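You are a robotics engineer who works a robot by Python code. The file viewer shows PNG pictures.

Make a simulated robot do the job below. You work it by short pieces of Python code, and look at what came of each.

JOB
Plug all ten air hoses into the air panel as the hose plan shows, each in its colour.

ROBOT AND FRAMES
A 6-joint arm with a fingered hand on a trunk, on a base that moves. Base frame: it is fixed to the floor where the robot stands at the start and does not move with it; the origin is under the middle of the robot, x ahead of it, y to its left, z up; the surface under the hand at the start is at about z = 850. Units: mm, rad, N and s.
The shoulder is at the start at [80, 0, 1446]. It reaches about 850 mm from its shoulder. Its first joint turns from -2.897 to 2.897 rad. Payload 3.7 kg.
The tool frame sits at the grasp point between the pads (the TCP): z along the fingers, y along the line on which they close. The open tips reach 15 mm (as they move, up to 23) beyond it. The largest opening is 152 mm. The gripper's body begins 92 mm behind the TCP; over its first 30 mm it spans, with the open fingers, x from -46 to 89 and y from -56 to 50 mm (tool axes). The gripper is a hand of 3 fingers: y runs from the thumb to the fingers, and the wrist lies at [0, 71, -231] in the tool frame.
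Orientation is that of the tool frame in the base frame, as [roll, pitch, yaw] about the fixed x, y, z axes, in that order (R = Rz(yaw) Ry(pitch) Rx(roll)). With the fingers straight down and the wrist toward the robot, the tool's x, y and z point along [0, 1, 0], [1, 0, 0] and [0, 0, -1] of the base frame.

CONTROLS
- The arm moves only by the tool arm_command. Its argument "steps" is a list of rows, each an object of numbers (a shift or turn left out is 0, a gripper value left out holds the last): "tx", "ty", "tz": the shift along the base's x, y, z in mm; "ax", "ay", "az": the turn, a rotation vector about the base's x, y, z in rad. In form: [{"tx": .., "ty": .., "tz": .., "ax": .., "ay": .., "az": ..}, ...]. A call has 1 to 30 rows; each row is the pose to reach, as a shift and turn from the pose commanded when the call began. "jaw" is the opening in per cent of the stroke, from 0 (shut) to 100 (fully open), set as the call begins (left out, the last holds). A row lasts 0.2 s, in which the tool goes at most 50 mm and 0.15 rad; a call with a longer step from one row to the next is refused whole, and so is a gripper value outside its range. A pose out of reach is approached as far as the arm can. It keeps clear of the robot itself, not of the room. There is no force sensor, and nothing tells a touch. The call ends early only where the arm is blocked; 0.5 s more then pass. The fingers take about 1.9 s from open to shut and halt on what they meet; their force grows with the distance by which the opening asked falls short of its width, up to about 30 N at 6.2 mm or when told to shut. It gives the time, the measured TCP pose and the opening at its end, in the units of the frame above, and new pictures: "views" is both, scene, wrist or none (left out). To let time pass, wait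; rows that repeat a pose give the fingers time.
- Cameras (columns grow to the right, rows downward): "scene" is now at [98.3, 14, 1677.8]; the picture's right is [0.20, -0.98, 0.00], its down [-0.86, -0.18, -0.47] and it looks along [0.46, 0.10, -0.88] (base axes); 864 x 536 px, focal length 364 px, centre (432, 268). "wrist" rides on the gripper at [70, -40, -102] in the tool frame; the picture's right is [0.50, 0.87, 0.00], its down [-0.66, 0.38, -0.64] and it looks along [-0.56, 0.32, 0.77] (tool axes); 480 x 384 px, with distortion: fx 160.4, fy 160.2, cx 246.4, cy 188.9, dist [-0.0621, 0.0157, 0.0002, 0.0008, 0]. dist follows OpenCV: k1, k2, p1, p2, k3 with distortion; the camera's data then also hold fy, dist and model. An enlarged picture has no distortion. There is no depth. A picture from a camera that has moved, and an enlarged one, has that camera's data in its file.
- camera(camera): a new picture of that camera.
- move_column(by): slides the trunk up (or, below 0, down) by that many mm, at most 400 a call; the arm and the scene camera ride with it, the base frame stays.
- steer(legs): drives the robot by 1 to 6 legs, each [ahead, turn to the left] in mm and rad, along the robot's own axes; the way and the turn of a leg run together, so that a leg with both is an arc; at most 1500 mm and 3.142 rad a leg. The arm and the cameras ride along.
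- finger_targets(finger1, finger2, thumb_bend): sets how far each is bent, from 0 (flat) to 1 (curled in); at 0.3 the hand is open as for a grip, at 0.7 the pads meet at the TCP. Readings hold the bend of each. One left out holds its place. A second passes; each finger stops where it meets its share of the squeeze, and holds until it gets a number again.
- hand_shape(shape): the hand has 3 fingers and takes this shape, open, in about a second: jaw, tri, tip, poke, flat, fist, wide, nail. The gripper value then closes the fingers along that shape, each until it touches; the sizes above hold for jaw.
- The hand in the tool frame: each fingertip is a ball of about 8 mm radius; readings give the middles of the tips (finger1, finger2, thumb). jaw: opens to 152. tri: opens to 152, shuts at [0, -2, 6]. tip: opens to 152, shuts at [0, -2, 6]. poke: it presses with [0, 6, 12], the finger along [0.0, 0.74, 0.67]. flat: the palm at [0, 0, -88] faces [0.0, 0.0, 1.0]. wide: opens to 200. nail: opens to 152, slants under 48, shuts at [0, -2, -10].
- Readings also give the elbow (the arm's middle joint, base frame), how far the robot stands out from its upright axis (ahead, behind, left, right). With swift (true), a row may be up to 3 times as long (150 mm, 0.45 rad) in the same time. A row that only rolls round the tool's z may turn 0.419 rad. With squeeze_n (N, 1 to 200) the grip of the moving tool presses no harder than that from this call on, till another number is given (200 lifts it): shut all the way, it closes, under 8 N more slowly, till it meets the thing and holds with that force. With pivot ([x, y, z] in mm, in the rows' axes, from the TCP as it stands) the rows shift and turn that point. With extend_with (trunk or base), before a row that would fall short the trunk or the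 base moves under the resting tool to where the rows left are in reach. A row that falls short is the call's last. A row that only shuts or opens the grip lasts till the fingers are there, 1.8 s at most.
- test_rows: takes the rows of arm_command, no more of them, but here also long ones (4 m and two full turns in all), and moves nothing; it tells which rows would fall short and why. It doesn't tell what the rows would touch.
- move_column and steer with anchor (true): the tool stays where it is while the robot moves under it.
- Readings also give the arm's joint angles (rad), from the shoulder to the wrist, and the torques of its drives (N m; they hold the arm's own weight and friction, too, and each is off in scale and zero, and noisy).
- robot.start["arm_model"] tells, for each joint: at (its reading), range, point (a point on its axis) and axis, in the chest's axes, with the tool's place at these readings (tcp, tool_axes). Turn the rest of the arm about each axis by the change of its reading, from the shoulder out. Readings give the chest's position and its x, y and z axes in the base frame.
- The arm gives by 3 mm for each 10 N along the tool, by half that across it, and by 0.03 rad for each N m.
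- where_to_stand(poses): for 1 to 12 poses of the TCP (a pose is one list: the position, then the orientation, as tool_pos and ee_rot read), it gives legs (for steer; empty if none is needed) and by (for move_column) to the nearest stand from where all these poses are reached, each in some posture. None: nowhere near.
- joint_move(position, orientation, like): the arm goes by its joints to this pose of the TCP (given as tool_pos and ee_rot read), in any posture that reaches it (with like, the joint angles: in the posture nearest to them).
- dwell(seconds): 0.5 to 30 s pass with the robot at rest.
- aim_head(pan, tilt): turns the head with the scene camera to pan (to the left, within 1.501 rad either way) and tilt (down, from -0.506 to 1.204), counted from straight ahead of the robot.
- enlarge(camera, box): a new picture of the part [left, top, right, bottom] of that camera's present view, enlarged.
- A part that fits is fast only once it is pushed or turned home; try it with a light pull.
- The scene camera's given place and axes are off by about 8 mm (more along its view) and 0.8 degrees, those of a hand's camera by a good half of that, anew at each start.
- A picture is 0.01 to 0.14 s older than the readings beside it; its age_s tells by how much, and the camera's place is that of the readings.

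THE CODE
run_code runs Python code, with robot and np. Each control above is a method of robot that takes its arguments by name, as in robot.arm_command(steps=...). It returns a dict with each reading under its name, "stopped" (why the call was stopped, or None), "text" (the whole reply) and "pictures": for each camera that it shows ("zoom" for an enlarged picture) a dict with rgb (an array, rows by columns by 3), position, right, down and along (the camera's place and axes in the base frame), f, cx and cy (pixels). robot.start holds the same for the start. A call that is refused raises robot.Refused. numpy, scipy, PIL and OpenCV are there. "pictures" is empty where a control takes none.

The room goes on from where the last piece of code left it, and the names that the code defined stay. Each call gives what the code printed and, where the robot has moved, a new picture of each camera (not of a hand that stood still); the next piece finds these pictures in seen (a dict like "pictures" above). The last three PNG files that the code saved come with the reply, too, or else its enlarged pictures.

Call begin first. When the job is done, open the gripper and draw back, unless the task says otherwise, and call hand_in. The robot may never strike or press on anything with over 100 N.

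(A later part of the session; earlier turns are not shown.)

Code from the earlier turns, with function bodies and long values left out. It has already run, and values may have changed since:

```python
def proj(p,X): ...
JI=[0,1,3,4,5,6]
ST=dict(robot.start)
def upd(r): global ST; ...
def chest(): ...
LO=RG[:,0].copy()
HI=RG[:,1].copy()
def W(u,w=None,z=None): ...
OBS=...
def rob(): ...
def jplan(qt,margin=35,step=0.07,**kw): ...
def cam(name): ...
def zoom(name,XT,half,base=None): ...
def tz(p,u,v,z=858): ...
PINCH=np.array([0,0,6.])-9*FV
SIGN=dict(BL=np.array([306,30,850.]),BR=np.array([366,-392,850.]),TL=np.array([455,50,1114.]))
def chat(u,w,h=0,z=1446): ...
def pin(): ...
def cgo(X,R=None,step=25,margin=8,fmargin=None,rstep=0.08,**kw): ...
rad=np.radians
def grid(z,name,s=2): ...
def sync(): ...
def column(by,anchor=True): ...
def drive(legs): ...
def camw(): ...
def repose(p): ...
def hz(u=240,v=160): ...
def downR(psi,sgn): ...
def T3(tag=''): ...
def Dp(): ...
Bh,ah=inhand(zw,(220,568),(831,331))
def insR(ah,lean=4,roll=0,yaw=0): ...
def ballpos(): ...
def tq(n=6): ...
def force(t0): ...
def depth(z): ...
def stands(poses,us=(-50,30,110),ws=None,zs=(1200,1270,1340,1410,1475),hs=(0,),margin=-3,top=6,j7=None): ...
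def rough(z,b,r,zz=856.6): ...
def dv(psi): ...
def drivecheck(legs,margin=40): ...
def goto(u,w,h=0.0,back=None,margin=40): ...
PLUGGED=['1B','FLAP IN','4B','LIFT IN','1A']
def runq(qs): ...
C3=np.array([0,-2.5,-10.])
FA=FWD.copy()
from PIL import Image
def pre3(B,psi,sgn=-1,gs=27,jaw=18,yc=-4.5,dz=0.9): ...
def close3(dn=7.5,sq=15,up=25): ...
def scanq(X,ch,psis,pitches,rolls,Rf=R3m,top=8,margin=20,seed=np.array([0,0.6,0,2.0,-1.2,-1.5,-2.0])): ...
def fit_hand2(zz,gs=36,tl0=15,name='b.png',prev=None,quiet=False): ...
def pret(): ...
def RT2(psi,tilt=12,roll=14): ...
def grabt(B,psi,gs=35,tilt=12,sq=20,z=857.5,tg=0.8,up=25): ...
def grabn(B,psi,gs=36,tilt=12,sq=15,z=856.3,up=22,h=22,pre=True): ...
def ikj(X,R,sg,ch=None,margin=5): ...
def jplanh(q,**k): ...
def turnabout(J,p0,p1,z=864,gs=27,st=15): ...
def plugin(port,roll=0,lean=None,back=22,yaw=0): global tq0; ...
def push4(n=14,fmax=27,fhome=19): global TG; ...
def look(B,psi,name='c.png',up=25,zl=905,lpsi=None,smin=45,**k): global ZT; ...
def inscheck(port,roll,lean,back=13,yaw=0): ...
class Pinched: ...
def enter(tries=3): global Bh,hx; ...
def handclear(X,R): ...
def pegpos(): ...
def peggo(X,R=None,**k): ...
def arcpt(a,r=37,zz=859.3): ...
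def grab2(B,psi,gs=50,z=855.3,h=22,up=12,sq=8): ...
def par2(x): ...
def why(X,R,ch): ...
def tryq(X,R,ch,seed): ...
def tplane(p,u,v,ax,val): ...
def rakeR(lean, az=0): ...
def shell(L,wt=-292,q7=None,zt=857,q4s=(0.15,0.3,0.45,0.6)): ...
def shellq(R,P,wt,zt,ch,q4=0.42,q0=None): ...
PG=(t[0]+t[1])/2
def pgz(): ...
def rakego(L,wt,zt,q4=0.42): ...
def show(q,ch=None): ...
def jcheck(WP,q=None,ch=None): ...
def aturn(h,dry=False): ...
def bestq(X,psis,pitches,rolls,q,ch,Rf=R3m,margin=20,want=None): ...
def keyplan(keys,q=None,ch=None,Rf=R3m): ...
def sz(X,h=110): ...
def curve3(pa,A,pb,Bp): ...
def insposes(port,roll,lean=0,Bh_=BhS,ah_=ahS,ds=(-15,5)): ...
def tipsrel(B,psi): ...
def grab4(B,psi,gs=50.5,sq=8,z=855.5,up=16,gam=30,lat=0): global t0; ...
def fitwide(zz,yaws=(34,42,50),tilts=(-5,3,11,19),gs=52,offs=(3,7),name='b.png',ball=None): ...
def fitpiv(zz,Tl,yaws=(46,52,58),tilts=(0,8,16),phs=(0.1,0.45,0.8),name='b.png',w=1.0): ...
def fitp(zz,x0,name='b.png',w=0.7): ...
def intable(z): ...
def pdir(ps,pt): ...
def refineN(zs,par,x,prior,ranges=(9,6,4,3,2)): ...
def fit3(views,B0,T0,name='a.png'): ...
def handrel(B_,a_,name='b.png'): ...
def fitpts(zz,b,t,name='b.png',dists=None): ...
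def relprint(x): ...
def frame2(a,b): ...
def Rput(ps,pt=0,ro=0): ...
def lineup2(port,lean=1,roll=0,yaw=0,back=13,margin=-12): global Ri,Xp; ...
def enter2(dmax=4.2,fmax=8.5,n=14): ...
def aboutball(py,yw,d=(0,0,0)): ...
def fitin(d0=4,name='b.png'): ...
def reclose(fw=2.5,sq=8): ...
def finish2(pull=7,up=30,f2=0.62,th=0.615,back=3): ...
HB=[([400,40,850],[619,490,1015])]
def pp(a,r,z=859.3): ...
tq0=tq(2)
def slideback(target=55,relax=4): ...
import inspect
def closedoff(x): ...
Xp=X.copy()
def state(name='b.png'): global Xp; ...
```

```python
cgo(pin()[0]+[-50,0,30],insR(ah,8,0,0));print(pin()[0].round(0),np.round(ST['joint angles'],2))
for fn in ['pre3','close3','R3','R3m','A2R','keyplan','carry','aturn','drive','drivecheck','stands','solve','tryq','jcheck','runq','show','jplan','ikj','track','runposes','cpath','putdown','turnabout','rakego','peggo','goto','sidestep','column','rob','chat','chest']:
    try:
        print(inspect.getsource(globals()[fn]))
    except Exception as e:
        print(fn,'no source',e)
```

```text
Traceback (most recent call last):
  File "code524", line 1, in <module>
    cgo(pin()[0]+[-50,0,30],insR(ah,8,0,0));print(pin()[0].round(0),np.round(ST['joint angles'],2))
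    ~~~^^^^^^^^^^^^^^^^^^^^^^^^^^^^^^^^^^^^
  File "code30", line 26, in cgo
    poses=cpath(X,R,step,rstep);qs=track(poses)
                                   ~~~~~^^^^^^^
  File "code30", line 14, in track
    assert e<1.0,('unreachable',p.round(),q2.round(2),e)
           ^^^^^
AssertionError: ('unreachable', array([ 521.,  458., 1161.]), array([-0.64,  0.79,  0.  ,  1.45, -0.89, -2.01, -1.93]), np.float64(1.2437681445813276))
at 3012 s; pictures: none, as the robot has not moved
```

```python
print(np.round(ST['joint angles'],2),LO,HI,JI,rob().round(2),PINCH,PG,FA,C3)
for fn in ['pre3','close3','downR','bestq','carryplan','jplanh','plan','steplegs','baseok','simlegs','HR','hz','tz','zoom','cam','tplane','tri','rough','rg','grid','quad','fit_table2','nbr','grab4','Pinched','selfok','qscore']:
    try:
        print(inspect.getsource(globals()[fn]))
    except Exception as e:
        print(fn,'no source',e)
print(OBS,SIGN)
```

```text
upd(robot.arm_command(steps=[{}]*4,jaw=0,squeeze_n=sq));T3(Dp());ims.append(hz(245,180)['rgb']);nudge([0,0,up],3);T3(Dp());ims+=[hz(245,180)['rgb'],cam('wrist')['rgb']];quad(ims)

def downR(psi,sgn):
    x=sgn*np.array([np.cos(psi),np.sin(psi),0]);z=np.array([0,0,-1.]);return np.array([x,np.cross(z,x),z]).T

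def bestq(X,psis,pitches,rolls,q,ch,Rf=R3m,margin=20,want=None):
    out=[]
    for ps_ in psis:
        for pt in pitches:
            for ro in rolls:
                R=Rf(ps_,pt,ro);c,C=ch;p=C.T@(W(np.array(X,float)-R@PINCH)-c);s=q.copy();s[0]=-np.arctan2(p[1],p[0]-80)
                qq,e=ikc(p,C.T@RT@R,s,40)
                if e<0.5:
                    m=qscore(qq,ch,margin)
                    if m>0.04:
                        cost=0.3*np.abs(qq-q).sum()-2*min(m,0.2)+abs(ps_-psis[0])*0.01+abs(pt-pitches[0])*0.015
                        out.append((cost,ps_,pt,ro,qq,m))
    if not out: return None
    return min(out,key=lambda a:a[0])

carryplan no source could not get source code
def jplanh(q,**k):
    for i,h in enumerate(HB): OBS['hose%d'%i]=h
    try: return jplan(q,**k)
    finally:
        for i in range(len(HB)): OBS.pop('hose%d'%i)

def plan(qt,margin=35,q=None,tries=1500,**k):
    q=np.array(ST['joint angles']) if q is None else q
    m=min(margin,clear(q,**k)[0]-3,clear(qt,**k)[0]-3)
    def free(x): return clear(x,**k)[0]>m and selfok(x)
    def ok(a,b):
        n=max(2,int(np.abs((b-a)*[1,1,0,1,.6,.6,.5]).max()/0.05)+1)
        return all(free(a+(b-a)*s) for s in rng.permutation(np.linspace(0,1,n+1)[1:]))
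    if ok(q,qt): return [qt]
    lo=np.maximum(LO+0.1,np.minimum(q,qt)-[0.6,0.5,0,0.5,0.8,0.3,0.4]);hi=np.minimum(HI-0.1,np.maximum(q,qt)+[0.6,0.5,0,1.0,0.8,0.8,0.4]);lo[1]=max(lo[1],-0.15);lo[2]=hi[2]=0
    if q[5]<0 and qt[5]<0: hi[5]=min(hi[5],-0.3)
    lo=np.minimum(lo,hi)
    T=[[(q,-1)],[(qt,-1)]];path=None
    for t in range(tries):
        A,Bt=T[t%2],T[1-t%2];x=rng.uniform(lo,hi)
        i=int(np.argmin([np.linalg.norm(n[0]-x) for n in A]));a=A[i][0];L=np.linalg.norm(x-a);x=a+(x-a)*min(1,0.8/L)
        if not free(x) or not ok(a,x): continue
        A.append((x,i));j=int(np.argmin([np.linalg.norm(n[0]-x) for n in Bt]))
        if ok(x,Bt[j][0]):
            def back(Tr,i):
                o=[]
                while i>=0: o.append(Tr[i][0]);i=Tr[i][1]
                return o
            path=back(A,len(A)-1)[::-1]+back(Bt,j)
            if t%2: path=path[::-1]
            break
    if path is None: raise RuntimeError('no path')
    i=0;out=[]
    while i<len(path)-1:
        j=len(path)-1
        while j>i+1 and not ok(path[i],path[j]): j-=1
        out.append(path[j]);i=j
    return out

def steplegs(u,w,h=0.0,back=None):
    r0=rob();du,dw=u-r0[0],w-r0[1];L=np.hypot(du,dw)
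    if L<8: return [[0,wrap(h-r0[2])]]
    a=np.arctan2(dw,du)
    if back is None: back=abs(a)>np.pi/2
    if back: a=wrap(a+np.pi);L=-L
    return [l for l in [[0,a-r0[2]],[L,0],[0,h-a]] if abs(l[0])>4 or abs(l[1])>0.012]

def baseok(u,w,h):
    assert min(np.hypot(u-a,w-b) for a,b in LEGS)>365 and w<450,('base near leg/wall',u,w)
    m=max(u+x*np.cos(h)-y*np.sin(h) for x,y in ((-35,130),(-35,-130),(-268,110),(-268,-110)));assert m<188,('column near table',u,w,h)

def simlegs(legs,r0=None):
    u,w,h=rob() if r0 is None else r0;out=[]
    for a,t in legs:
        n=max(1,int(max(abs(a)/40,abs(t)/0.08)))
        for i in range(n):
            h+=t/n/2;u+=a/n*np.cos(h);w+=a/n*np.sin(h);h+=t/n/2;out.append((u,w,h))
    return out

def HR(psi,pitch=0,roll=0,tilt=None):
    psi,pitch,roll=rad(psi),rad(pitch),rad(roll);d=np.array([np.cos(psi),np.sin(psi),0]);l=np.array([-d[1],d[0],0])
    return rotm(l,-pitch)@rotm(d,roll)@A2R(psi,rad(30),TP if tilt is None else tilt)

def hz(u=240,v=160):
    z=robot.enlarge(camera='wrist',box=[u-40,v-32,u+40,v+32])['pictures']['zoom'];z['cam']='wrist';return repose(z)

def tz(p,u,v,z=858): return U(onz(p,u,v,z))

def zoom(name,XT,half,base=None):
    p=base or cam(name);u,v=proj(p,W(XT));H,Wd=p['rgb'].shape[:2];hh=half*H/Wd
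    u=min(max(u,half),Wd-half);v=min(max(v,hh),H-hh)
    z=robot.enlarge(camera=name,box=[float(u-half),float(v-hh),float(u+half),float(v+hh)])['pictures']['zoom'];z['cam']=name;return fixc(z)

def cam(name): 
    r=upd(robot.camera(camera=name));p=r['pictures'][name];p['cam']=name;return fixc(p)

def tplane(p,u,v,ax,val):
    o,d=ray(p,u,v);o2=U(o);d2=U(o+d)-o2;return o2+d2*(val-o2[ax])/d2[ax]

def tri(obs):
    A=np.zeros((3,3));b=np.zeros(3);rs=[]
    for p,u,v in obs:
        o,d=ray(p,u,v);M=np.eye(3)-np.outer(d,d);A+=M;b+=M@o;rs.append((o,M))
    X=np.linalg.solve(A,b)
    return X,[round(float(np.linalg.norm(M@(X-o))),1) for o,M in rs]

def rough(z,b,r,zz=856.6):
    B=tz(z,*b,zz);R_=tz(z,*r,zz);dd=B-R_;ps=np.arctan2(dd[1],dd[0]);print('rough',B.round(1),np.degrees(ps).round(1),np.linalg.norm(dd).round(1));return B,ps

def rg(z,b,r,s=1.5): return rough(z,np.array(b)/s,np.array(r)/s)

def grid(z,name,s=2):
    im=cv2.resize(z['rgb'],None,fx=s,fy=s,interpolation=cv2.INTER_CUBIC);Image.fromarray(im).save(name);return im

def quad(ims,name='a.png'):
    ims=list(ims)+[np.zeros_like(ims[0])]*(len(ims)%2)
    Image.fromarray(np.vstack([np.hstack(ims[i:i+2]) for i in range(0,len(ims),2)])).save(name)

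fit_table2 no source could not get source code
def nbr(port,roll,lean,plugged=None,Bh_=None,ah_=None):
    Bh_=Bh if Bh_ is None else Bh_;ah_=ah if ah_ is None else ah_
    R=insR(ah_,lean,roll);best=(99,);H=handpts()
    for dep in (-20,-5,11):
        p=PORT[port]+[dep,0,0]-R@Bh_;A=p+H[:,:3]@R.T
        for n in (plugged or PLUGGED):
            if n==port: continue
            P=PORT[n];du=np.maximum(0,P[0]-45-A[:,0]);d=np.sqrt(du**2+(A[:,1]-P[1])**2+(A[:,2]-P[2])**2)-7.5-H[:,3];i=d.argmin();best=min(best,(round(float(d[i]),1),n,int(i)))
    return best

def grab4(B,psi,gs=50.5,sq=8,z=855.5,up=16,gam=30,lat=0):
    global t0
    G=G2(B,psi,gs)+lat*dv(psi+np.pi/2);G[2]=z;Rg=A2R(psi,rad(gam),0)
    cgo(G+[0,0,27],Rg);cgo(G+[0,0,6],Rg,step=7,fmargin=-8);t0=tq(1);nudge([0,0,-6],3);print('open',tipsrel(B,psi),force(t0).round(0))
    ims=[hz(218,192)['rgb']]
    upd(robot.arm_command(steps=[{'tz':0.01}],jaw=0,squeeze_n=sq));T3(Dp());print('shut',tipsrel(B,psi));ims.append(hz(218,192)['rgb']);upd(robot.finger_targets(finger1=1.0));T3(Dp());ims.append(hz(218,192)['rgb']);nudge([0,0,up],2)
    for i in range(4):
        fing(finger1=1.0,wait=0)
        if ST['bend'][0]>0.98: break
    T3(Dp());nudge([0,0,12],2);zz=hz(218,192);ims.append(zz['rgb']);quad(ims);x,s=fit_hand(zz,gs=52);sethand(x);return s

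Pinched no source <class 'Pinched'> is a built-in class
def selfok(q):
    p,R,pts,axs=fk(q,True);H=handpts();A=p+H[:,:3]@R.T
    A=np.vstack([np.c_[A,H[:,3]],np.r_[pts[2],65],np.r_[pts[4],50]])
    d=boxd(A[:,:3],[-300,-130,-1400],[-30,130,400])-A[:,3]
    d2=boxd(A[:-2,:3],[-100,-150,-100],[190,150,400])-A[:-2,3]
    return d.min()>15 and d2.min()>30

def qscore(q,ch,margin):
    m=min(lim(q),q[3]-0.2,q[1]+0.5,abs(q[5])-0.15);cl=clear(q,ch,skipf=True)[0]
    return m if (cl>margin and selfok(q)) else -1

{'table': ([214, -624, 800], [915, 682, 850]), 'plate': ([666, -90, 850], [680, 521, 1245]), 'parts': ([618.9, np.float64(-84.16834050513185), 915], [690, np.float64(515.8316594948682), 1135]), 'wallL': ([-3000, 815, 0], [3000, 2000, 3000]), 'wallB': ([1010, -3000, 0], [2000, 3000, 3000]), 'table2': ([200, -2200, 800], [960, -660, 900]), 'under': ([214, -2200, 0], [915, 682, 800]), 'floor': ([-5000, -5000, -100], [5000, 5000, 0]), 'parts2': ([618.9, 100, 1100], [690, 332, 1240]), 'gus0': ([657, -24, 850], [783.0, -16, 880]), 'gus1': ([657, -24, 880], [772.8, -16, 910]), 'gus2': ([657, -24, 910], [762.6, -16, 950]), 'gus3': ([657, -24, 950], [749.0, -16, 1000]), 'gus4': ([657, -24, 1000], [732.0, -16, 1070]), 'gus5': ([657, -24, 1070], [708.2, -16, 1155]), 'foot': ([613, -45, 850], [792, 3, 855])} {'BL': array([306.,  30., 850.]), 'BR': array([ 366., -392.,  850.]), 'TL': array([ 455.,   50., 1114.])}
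at 3012 s; pictures: none, as the robot has not moved
```

```python
print(np.round(ST['joint angles'],2),LO,HI,JI,rob().round(2),PINCH,PG,FA,C3)
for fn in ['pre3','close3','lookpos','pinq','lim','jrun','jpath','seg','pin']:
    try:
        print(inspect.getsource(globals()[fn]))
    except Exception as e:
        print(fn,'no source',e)
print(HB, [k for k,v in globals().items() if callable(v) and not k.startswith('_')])
```

```text
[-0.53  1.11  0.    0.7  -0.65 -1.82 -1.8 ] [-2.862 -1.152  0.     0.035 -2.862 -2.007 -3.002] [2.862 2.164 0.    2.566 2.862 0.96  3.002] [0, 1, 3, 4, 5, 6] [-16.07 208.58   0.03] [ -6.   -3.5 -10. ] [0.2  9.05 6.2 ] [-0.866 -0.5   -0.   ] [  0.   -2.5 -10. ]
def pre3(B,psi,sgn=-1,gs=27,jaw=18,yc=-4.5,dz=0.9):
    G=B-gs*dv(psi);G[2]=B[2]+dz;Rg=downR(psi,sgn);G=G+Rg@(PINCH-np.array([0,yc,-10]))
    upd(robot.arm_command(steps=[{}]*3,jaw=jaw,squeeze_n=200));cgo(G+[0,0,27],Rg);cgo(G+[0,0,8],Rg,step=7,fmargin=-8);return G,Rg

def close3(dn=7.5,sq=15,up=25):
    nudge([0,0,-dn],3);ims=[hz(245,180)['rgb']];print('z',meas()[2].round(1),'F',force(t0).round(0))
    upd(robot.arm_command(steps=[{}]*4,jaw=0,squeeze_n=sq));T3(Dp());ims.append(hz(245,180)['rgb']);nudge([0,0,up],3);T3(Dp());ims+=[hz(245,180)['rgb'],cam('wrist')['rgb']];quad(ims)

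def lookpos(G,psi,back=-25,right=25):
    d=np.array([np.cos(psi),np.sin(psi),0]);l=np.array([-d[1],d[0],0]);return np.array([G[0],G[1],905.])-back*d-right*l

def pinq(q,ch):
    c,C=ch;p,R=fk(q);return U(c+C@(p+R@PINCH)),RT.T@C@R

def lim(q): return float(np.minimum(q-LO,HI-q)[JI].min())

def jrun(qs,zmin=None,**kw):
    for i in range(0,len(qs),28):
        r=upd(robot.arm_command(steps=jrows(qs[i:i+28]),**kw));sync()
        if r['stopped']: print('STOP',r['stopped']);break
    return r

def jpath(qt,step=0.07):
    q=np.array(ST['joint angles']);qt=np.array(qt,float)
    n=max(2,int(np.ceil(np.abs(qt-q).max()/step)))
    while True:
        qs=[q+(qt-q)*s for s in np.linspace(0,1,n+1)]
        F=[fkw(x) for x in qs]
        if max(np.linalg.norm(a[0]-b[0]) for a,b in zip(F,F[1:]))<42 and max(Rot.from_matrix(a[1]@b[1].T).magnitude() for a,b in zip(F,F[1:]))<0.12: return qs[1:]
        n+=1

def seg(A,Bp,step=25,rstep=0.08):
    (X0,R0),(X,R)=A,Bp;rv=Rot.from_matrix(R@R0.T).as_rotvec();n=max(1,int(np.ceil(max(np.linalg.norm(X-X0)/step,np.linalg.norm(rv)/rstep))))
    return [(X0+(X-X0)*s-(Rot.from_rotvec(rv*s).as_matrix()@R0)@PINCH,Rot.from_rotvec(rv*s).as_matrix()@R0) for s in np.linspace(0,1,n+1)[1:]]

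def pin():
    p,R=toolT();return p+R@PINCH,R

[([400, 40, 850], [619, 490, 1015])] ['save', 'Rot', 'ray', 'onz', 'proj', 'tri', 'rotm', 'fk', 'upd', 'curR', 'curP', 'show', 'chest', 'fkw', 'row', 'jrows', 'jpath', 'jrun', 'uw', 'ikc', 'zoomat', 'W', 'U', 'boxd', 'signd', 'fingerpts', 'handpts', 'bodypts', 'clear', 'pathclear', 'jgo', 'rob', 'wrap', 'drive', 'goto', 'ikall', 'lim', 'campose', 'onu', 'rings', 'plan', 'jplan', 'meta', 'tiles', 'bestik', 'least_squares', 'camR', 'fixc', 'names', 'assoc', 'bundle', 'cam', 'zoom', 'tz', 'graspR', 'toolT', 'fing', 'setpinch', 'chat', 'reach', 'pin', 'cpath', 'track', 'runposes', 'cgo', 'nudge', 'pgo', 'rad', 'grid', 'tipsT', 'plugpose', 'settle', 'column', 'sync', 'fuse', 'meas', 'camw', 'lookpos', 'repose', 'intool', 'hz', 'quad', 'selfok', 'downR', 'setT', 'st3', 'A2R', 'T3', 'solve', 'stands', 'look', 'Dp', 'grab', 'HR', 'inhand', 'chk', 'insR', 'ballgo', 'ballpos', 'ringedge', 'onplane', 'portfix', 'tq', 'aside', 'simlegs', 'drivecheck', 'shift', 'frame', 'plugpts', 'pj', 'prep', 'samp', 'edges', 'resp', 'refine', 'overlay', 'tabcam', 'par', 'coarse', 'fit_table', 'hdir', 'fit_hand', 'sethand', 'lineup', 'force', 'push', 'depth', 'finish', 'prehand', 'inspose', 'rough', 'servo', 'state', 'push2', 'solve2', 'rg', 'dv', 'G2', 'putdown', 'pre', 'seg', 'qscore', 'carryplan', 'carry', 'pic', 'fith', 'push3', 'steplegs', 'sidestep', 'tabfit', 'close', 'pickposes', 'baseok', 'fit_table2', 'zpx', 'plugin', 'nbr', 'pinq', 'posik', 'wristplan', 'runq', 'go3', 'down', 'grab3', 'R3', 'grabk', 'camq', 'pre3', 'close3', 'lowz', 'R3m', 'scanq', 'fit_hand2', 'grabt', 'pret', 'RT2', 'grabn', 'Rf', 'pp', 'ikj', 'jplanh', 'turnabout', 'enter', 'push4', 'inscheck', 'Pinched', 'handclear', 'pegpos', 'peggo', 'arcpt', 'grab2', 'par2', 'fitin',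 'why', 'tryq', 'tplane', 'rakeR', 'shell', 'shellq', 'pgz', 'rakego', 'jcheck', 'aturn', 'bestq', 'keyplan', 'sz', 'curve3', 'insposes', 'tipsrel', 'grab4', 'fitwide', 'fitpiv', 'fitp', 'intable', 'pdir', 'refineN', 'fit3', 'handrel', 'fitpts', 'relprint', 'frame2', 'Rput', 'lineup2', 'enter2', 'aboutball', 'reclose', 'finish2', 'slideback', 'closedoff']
at 3012 s; pictures: none, as the robot has not moved
```

```python
for q in ([-0.53,1.11,0,0.7,-0.65,-1.82,-1.8],[-0.53,0.9,0,0.9,-0.6,-1.8,-1.8],[-0.45,0.5,0,1.6,-0.4,-1.7,-1.5],[0,0.2,0,2.0,0,-1.3,-0.5],[0,0.1,0,2.1,0,-1.0,0]):
    show(q)
YB=np.array([284,-567,856.6]);ps=rad(179)
for sgn in (1,-1):
    Rg=downR(ps,sgn);G=YB-27*dv(ps)+Rg@(PINCH-np.array([0,-4.5,-10]))
    print(sgn);stands([(G,Rg),(G+[0,0,60],Rg)],us=(-260,-200,-140,-100),ws=(-800,-650,-520,-400,-280,-150),zs=(1270,1340,1410,1475),top=8)
```

```text
[-0.53  1.11  0.    0.7  -0.65 -1.82 -1.8 ] [ 578.  463. 1145.] psi 4 elev -7 tz [-0.12  0.01 -0.99] (17.9, 'parts', 32) True
[-0.53  0.9   0.    0.9  -0.6  -1.8  -1.8 ] [ 548.  456. 1076.] psi 5 elev -8 tz [-0.14  0.05 -0.99] (32.4, 'parts', 38) True
[-0.45  0.5   0.    1.6  -0.4  -1.7  -1.5 ] [ 548.  453. 1073.] psi -9 elev 12 tz [ 0.25  0.46 -0.85] (47.5, 'parts', 21) True
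[ 0.   0.2  0.   2.   0.  -1.3 -0.5] [ 614.  261. 1187.] psi -71 elev -8 tz [ 0.94  0.33 -0.03] (-20.6, 'parts2', 27) True
[ 0.   0.1  0.   2.1  0.  -1.   0. ] [ 597.  219. 1253.] psi -78 elev -28 tz [0.95 0.02 0.32] (-1.4, 'parts2', 33) True
1
(0.64, -140, -150, 0, 1340, array([ 0.74,  0.68,  0.  ,  0.95, -0.55, -1.18, -2.2 ]))
(np.float64(0.59), -100, -280, 0, 1475, array([ 0.57,  0.33,  0.  ,  1.03, -0.68, -1.07, -1.88]))
(0.59, -100, -150, 0, 1340, array([ 0.8 ,  0.57,  0.  ,  1.16, -0.5 , -1.24, -2.31]))
(np.float64(0.57), -100, -150, 0, 1410, array([ 0.8 ,  0.61,  0.  ,  0.82, -0.58, -0.98, -2.13]))
(0.56, -140, -280, 0, 1410, array([ 0.52,  0.41,  0.  ,  1.17, -0.63, -1.26, -1.97]))
(np.float64(0.54), -200, -150, 0, 1270, array([ 0.67,  0.89,  0.  ,  0.79, -0.57, -1.26, -2.17]))
(np.float64(0.53), -200, -280, 0, 1410, array([ 0.46,  0.63,  0.  ,  0.78, -0.69, -1.16, -1.81]))
(0.53, -140, -400, 0, 1475, array([ 0.24,  0.29,  0.  ,  1.1 , -0.71, -1.29, -1.63]))
-1
(np.float64(0.61), -140, -800, 0, 1475, array([-0.4 ,  0.36,  0.  ,  0.99,  0.7 , -1.13,  1.75]))
(0.53, -200, -800, 0, 1410, array([-0.35,  0.52,  0.  ,  0.98,  0.68, -1.28,  1.81]))
(np.float64(0.5), -100, -800, 0, 1475, array([-0.45,  0.23,  0.  ,  1.19,  0.68, -1.16,  1.84]))
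(0.47, -200, -650, 0, 1475, array([-0.02,  0.49,  0.  ,  0.77,  0.73, -1.31,  1.39]))
(0.47, -140, -800, 0, 1410, array([-0.4 ,  0.31,  0.  ,  1.32,  0.64, -1.36,  1.94]))
(0.45, -260, -800, 0, 1340, array([-0.31,  0.72,  0.  ,  0.87,  0.67, -1.38,  1.84]))
(0.45, -100, -800, 0, 1410, array([-0.45,  0.2 ,  0.  ,  1.49,  0.63, -1.37,  2.01]))
(0.4, -260, -650, 0, 1410, array([-0.01,  0.68,  0.  ,  0.68,  0.71, -1.39,  1.46]))
at 3012 s; pictures: none, as the robot has not moved
```

```python
for q in ([-0.53,1.2,0,0.75,-0.65,-1.9,-1.8],[-0.6,1.1,0,1.2,-0.6,-1.95,-1.7],[-0.8,0.9,0,1.9,-0.4,-1.95,-1.5],[-0.8,0.4,0,2.3,-0.3,-1.95,-1.5],[0.6,0.86,0,2.3,-0.33,-1.97,-1.45]):
    show(q)
ch=chat(-200,-280,0,1410);FWD=np.array([1.,0,0]);print()
for q in ([0.46,0.63,0,0.78,-0.69,-1.16,-1.81],[0.44,0.45,0,1.35,-0.5,-1.55,-1.5],[0.42,0.4,0,1.7,-0.4,-1.9,-1.0],[0.42,0.5,0,1.95,-0.3,-1.97,-0.3],[0.42,0.65,0,2.15,-0.2,-1.97,0.5],[0.42,0.9,0,2.25,0,-1.97,1.2],[0.42,1.0,0,2.3,0.2,-1.97,1.45]):
    show(q,ch)
FWD=FA
```

```text
[-0.53  1.2   0.    0.75 -0.65 -1.9  -1.8 ] [ 592.  475. 1210.] psi 1 elev -3 tz [-0.06  0.07 -1.  ] (44.4, 'plate', 30) True
[-0.6   1.1   0.    1.2  -0.6  -1.95 -1.7 ] [ 588.  538. 1272.] psi -1 elev 12 tz [ 0.2   0.32 -0.93] (57.3, 'plate', 33) True
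[-0.8   0.9   0.    1.9  -0.4  -1.95 -1.5 ] [ 469.  648. 1373.] psi -0 elev 29 tz [ 0.31  0.79 -0.54] (134.9, 'wallL', 27) True
[-0.8   0.4   0.    2.3  -0.3  -1.95 -1.5 ] [ 374.  577. 1226.] psi 6 elev 24 tz [ 0.18  0.78 -0.6 ] (205.2, 'wallL', 24) True
[ 0.6   0.86  0.    2.3  -0.33 -1.97 -1.45] [ 519.  -69. 1463.] psi -91 elev 39 tz [ 0.96 -0.19 -0.21] (146.0, 'sign', 4) True

[ 0.46  0.63  0.    0.78 -0.69 -1.16 -1.81] [ 318. -570.  858.] psi 179 elev -0 tz [ 0.   -0.01 -1.  ] (-14.8, 'table', 27) True
[ 0.44  0.45  0.    1.35 -0.5  -1.55 -1.5 ] [ 330. -525.  923.] psi 152 elev -16 tz [ 0.34  0.06 -0.94] (51.4, 'table', 33) True
[ 0.42  0.4   0.    1.7  -0.4  -1.9  -1.  ] [ 333. -508. 1001.] psi 115 elev -22 tz [ 0.59 -0.07 -0.81] (121.5, 'table', 33) True
[ 0.42  0.5   0.    1.95 -0.3  -1.97 -0.3 ] [ 369. -553. 1156.] psi 68 elev -19 tz [ 0.79 -0.46 -0.4 ] (185.9, 'sign', 44) True
[ 0.42  0.65  0.    2.15 -0.2  -1.97  0.5 ] [ 346. -587. 1306.] psi 35 elev 17 tz [ 0.6  -0.8  -0.07] (233.8, 'sign', 44) True
[ 0.42  0.9   0.    2.25  0.   -1.97  1.2 ] [ 333. -571. 1428.] psi 22 elev 60 tz [ 0.48 -0.87 -0.08] (305.4, 'sign', 4) True
[ 0.42  1.    0.    2.3   0.2  -1.97  1.45] [ 340. -533. 1474.] psi 19 elev 74 tz [ 0.6  -0.79 -0.09] (307.7, 'sign', 4) True
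at 3012 s; pictures: none, as the robot has not moved
```

```python
runq(jcheck([[-0.53,1.2,0,0.75,-0.65,-1.88,-1.8],[-0.6,1.1,0,1.2,-0.6,-1.93,-1.7],[-0.7,0.8,0,2.0,-0.4,-1.93,-1.5]]))
p=cam('scene');Image.fromarray(zoom('scene',[520,216,1000],130)['rgb']).save('a.png')
drivecheck([[-190,0]]);drive([[-190,0]]);goto(-200,-280,0,back=False)
upd(robot.aim_head(pan=-0.45,tilt=0.9));print(chest()[0])
```

```text
worst (30.8, 'parts', 33)
rob [-213.46 -273.35   -0.02]
[-155.1 -309.6 1462.4]
at 3032 s; pictures: scene, wrist, a.png
```

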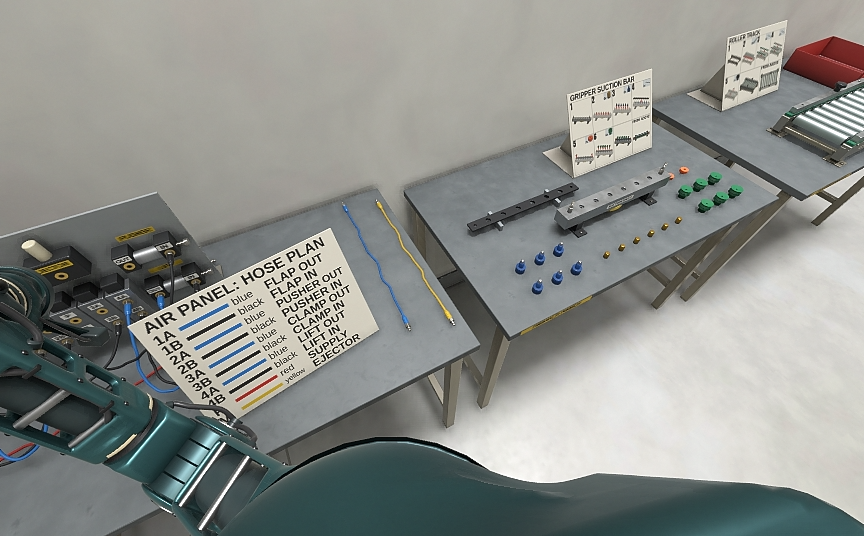

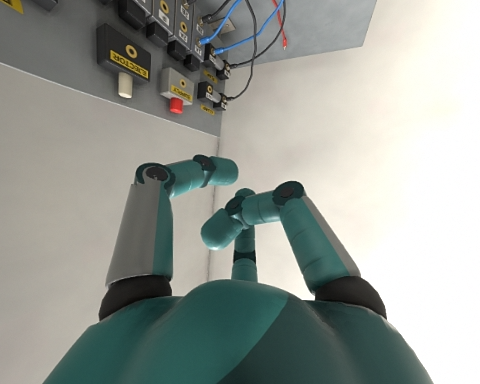

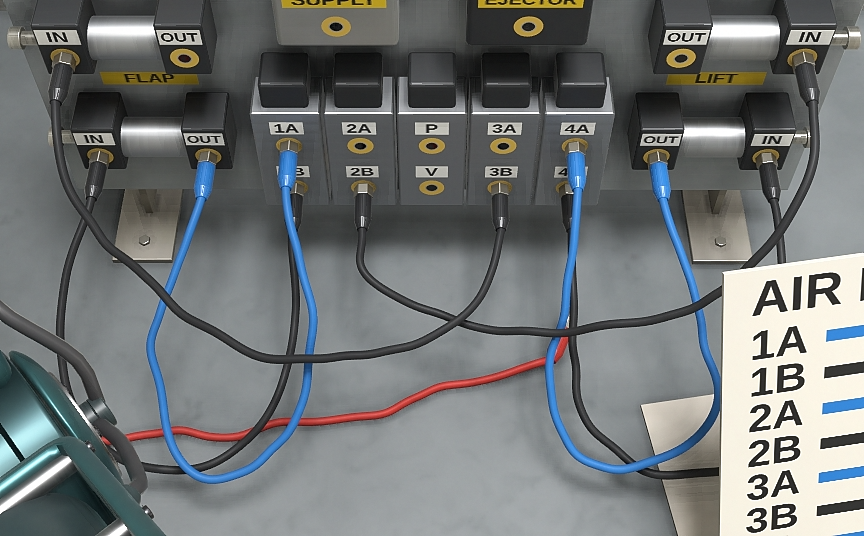

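```python
column(1410-chest()[0][2],anchor=False)
z=zoom('scene',[310,-560,857],40);ZS=z;grid(z,'a.png',1)
print([ (proj(z,W(*P)).round()) if False else np.round(proj(z,W(np.array(P,float)))) for P in ([284,-567,857],[334,-567,857])])
```

```text
[array([512., 340.]), array([409., 181.])]
at 3033 s; pictures: scene, wrist, a.png
```

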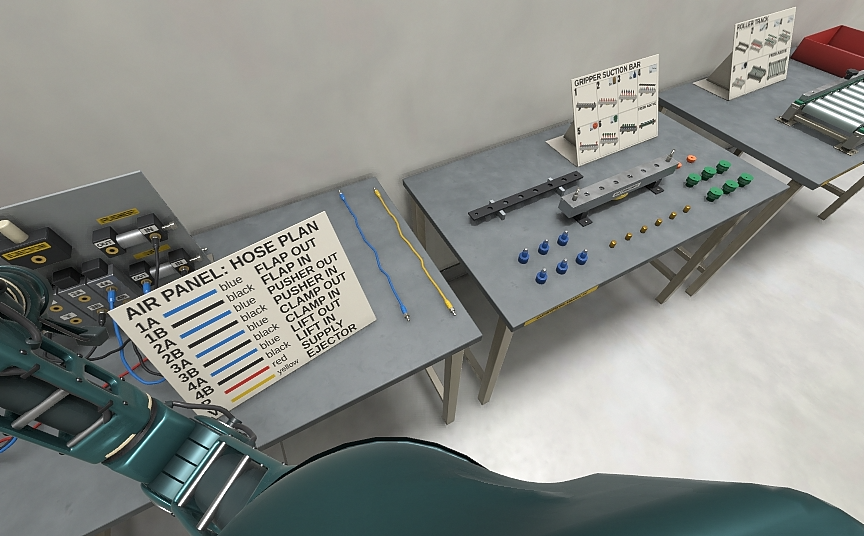

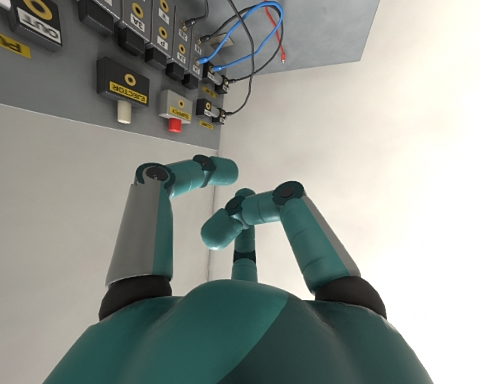

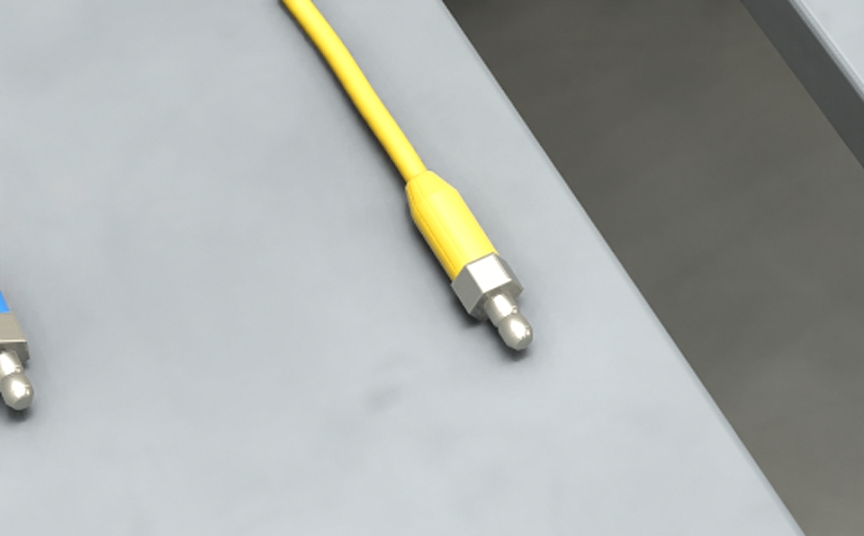

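```python
B,psi=rough(ZS,(516,333),(420,178))
upd(robot.hand_shape(shape='nail'));upd(robot.arm_command(steps=[{}]*3,jaw=22,squeeze_n=200))
Rg=downR(psi,1);G=B-27*dv(psi)+Rg@(PINCH-np.array([0,-4.5,-10]))+[0,0,60]
b=ikj(G,Rg,-1);print(b);jplan(b[1]);sync()
cgo(G+[0,0,-15],Rg);z=repose(zoom('wrist',B-22*dv(psi),45));ZT=z;grid(z,'a.png',1.5)
print(fit_table2(z,B,psi,'c.png'))
```

```text
rough [ 285.4 -568.9  856.6] 178.8 48.4
(0.67, array([ 0.435,  0.648,  0.   ,  0.966, -0.644, -1.332, -1.939]))
table fit [ 282.9 -569.6  856.5] psi 179.4 pitch 0.6 score 86
(array([ 282.888, -569.553,  856.505]), np.float64(3.1306169111412876), 86.07483424776878)
at 3045 s; pictures: scene, wrist, a.png, c.png
```

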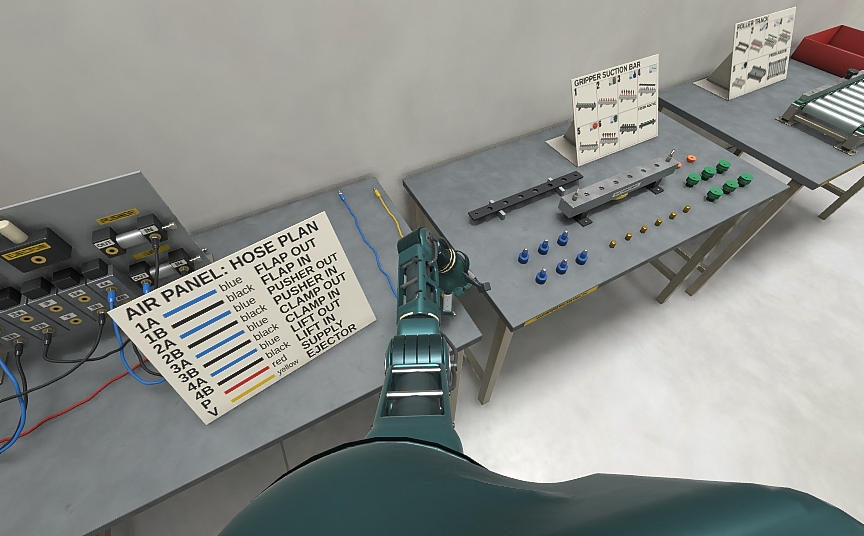

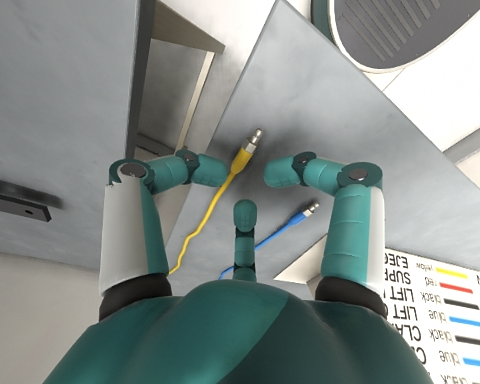

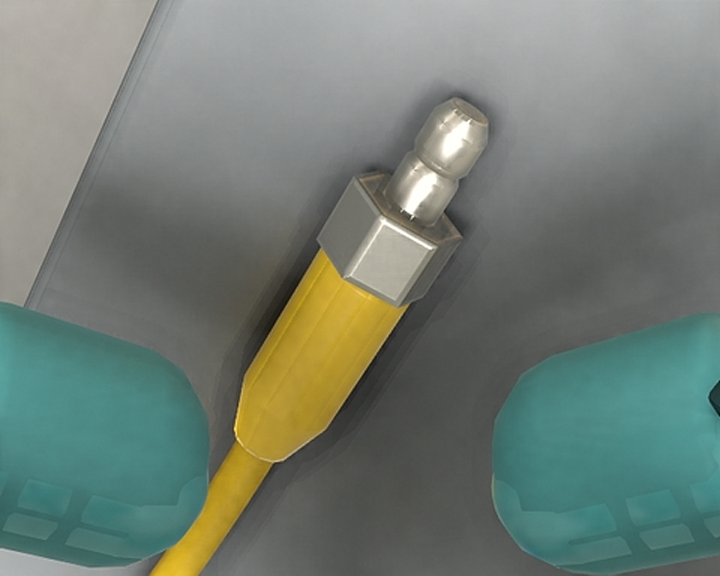

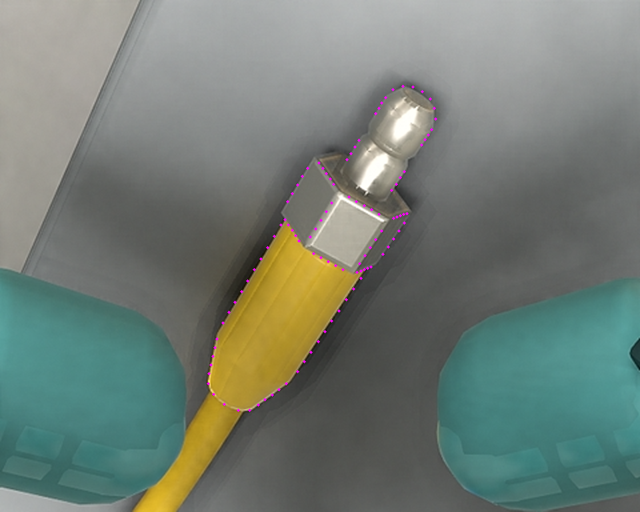

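```python
B,psi,_=fit_table2(z,B,psi,None)
G,Rg=pre3(B,psi,sgn=1);t0=tq(1);close3()
```

```text
Traceback (most recent call last):
  File "code533", line 1, in <module>
    B,psi,_=fit_table2(z,B,psi,None)
            ~~~~~~~~~~^^^^^^^^^^^^^^
ValueError: unknown file extension:
at 3045 s; pictures: none, as the robot has not moved
```

```python
B,psi=np.array([282.9,-569.55,856.5]),3.1306
G,Rg=pre3(B,psi,sgn=1);t0=tq(1);close3()
```

```text
z 860.1 F [-0.  1.  2.]
28.4 3050.5 16.9 [0.73, 0.73, 0.57] [[12.4, 7.8, -11.8], [-12.4, 7.4, -11.9], [0.3, -17.9, -9.5]]
26.5 3051.6 16.0 [0.73, 0.73, 0.57] [[12.3, 6.7, -11.0], [-10.8, 6.1, -10.8], [0.3, -17.9, -9.5]]
at 3052 s; pictures: scene, wrist, a.png
```

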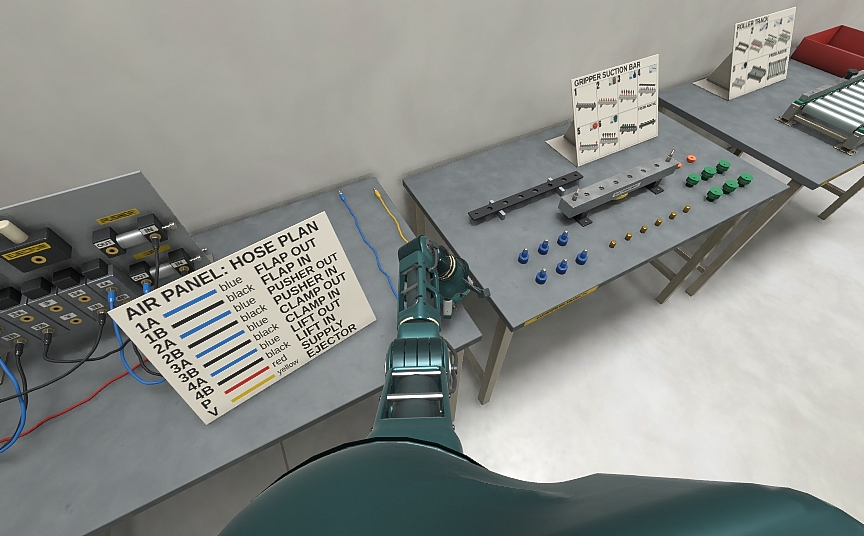

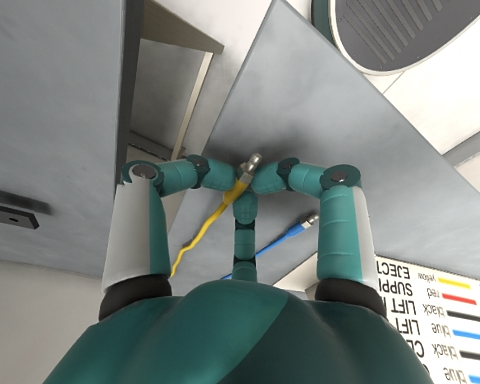

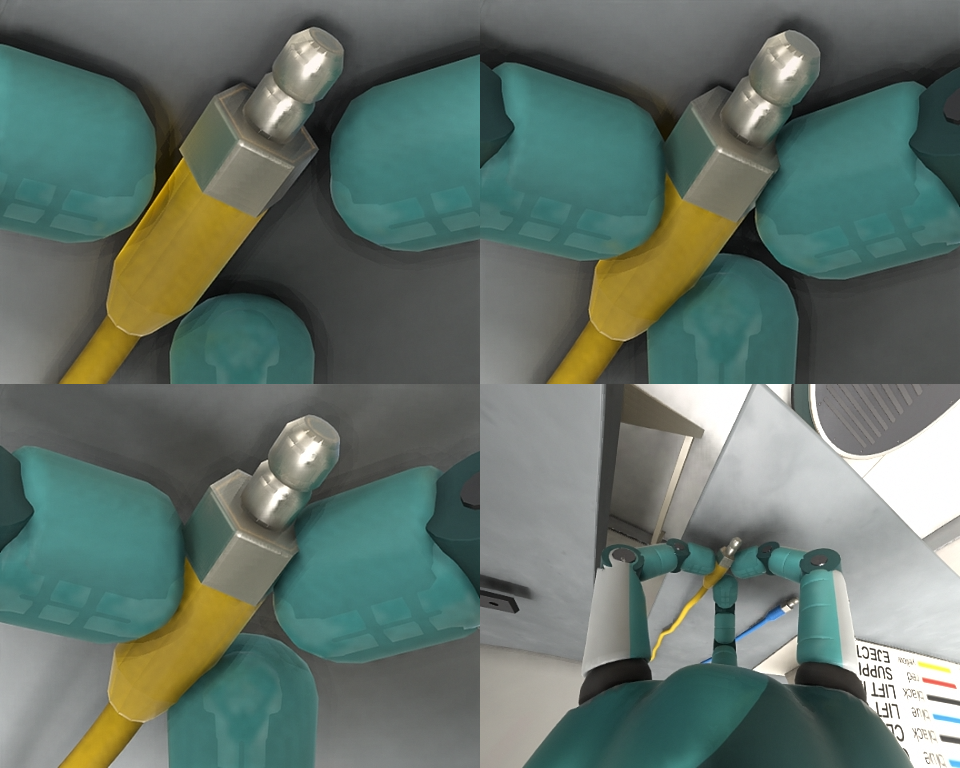

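```python
FWD=np.array([1.,0,0]);print(np.round(ST['joint angles'],2))
WP=[[0.44,0.55,0,1.2,-0.58,-1.5,-1.75],[0.42,0.5,0,1.5,-0.45,-1.85,-1.35],[0.40,0.5,0,1.7,-0.3,-1.95,-0.8],[0.36,0.5,0,1.95,-0.1,-1.95,-0.1],[0.33,0.65,0,2.15,0.05,-1.95,0.6],[0.33,0.9,0,2.25,0.2,-1.95,1.2],[0.35,1.0,0,2.3,0.3,-1.95,1.45]]
for q in WP: show(q)
```

```text
[ 0.43  0.65  0.    0.85 -0.67 -1.24 -1.87]
[ 0.44  0.55  0.    1.2  -0.58 -1.5  -1.75] [ 312. -550.  928.] psi 165 elev -8 tz [ 0.15  0.04 -0.99] (62.8, 'table2', 30) True
[ 0.42  0.5   0.    1.5  -0.45 -1.85 -1.35] [ 321. -511.  982.] psi 136 elev -15 tz [ 0.4   0.06 -0.91] (113.6, 'table', 33) True
[ 0.4   0.5   0.    1.7  -0.3  -1.95 -0.8 ] [ 362. -510. 1055.] psi 103 elev -21 tz [ 0.7  -0.11 -0.71] (122.7, 'sign', 13) True
[ 0.36  0.5   0.    1.95 -0.1  -1.95 -0.1 ] [ 386. -506. 1159.] psi 69 elev -6 tz [ 0.85 -0.37 -0.37] (146.7, 'sign', 12) True
[ 0.33  0.65  0.    2.15  0.05 -1.95  0.6 ] [ 384. -509. 1302.] psi 48 elev 26 tz [ 0.78 -0.62 -0.11] (205.0, 'sign', 30) True
[ 0.33  0.9   0.    2.25  0.2  -1.95  1.2 ] [ 367. -499. 1434.] psi 39 elev 60 tz [ 0.7  -0.71 -0.06] (306.8, 'sign', 4) True
[ 0.35  1.    0.    2.3   0.3  -1.95  1.45] [ 353. -487. 1480.] psi 32 elev 74 tz [ 0.71 -0.7  -0.07] (311.1, 'sign', 4) True
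at 3052 s; pictures: none, as the robot has not moved
```

```python
WP=[[0.44,0.55,0,1.2,-0.58,-1.5,-1.75],[0.45,0.5,0,1.5,-0.35,-1.85,-1.3],[0.46,0.5,0,1.7,-0.1,-1.95,-0.7],[0.42,0.5,0,1.95,0.05,-1.95,-0.05],[0.37,0.65,0,2.15,0.1,-1.95,0.6],[0.35,0.9,0,2.25,0.2,-1.95,1.2],[0.35,1.0,0,2.3,0.3,-1.95,1.45]]
runq(jcheck(WP[:4]));T3(Dp());print(pin()[0].round())
```

```text
worst (31.6, 'table2', 30)
25.7 3060.9 17.0 [0.74, 0.74, 0.56] [[10.4, 5.9, -11.7], [-10.1, 6.2, -12.4], [-0.3, -17.6, -11.8]]
[ 385. -509. 1159.]
at 3061 s; pictures: scene, wrist
```

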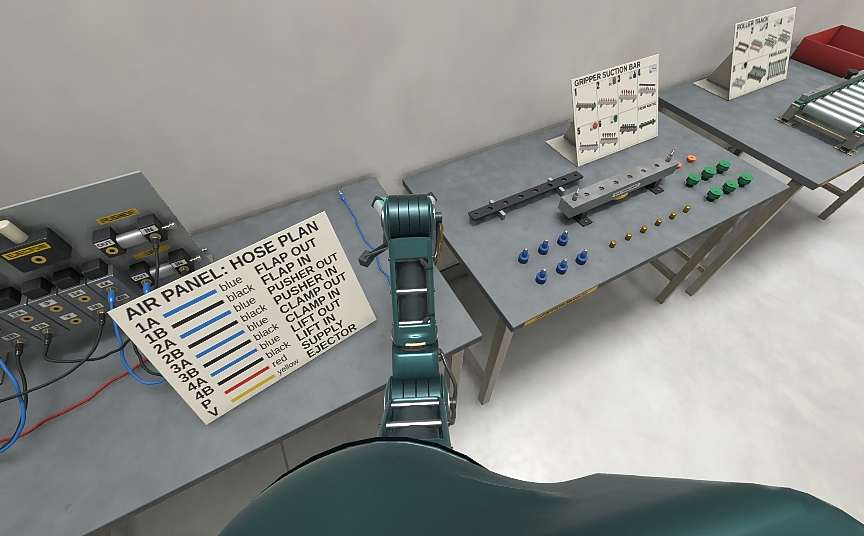

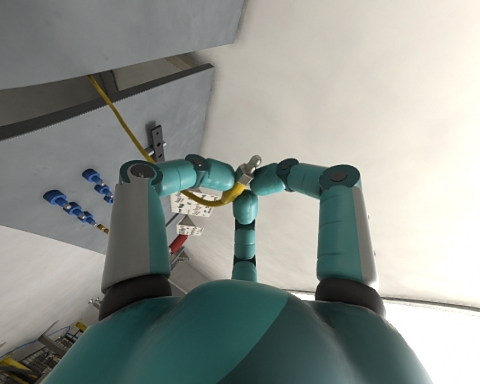

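```python
z=robot.enlarge(camera='wrist',box=[40,20,180,132])['pictures']['zoom'];grid(z,'a.png',1.8)
```

```text
at 3064 s; pictures: a.png
```

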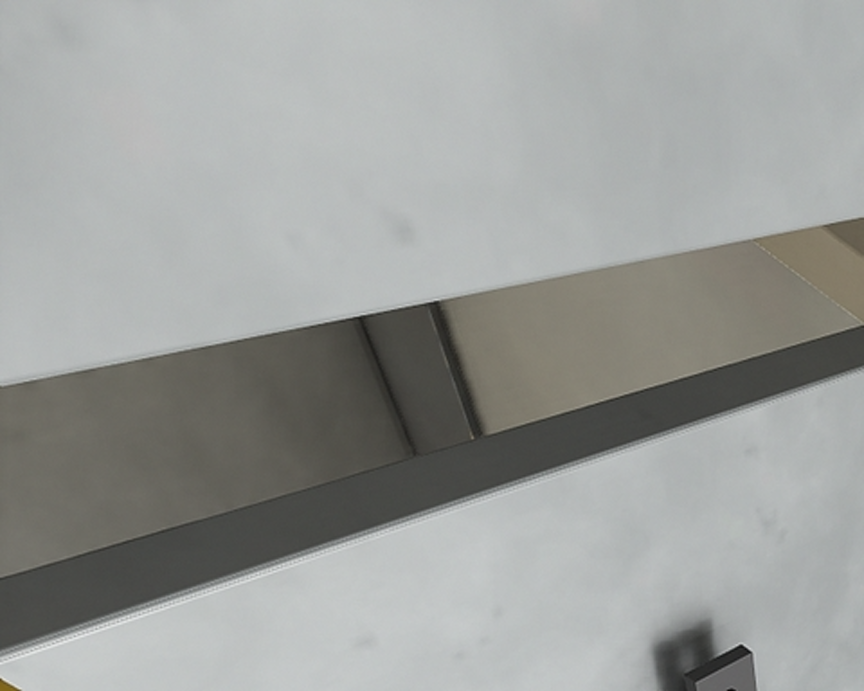

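```python
upd(robot.dwell(seconds=2));p=cam('wrist');grid(p,'a.png',2);p=cam('scene');z=robot.enlarge(camera='scene',box=[340,170,580,370])['pictures']['zoom'];grid(z,'b.png',1)
```

```text
at 3069 s; pictures: scene, wrist, a.png, b.png
```

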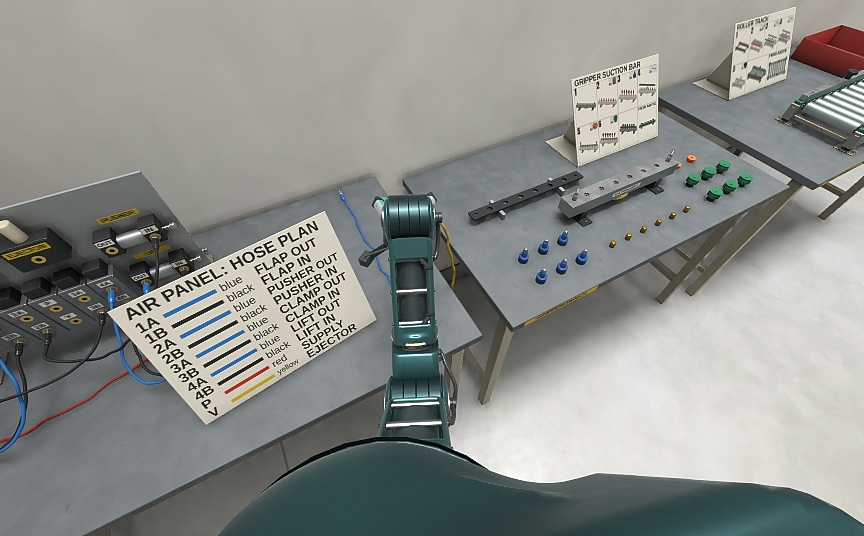

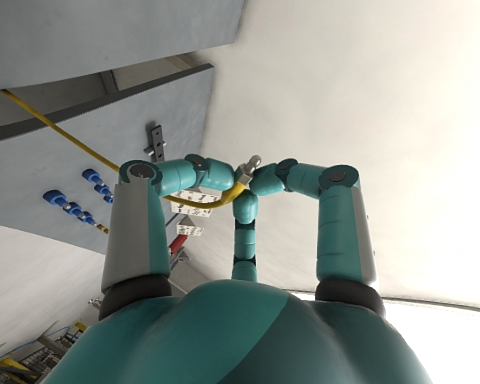

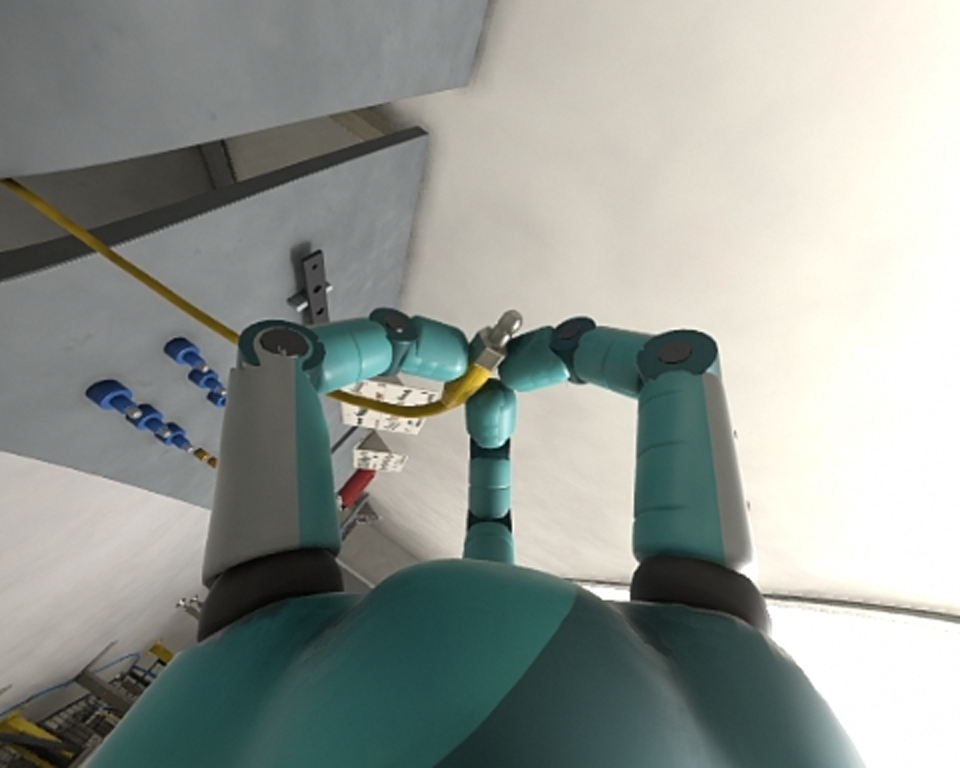

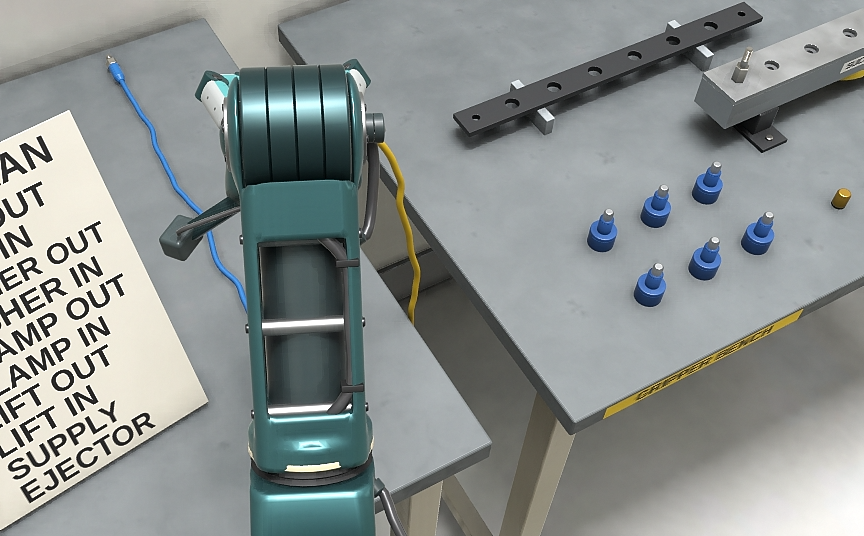

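```python
for uv in ((513,328),(481,334),(403,180),(378,177),(451,287)): print(tz(p,*uv,850).round())
WP2=[[0.52,0.55,0,2.03,0.05,-1.95,0.2],[0.57,0.65,0,2.15,0.1,-1.95,0.6],[0.6,0.9,0,2.25,0.2,-1.95,1.2],[0.62,1.0,0,2.3,0.3,-1.95,1.45]]
for q in WP2: show(q)
```

```text
[ 186. -680.  850.]
[ 210. -601.  850.]
[ 839. -681.  850.]
[ 896. -611.  850.]
[ 367. -605.  850.]
[ 0.52  0.55  0.    2.03  0.05 -1.95  0.2 ] [ 353. -580. 1214.] psi 52 elev 8 tz [ 0.79 -0.56 -0.25] (209.4, 'sign', 44) True
[ 0.57  0.65  0.    2.15  0.1  -1.95  0.6 ] [ 322. -616. 1301.] psi 37 elev 27 tz [ 0.64 -0.76 -0.12] (273.9, 'sign', 44) True
[ 0.6   0.9   0.    2.25  0.2  -1.95  1.2 ] [ 290. -624. 1434.] psi 23 elev 60 tz [ 0.48 -0.87 -0.06] (324.5, 'table', 4) True
[ 0.62  1.    0.    2.3   0.3  -1.95  1.45] [ 279. -609. 1480.] psi 17 elev 74 tz [ 0.5  -0.86 -0.07] (350.1, 'table2', 4) True
at 3069 s; pictures: none, as the robot has not moved
```

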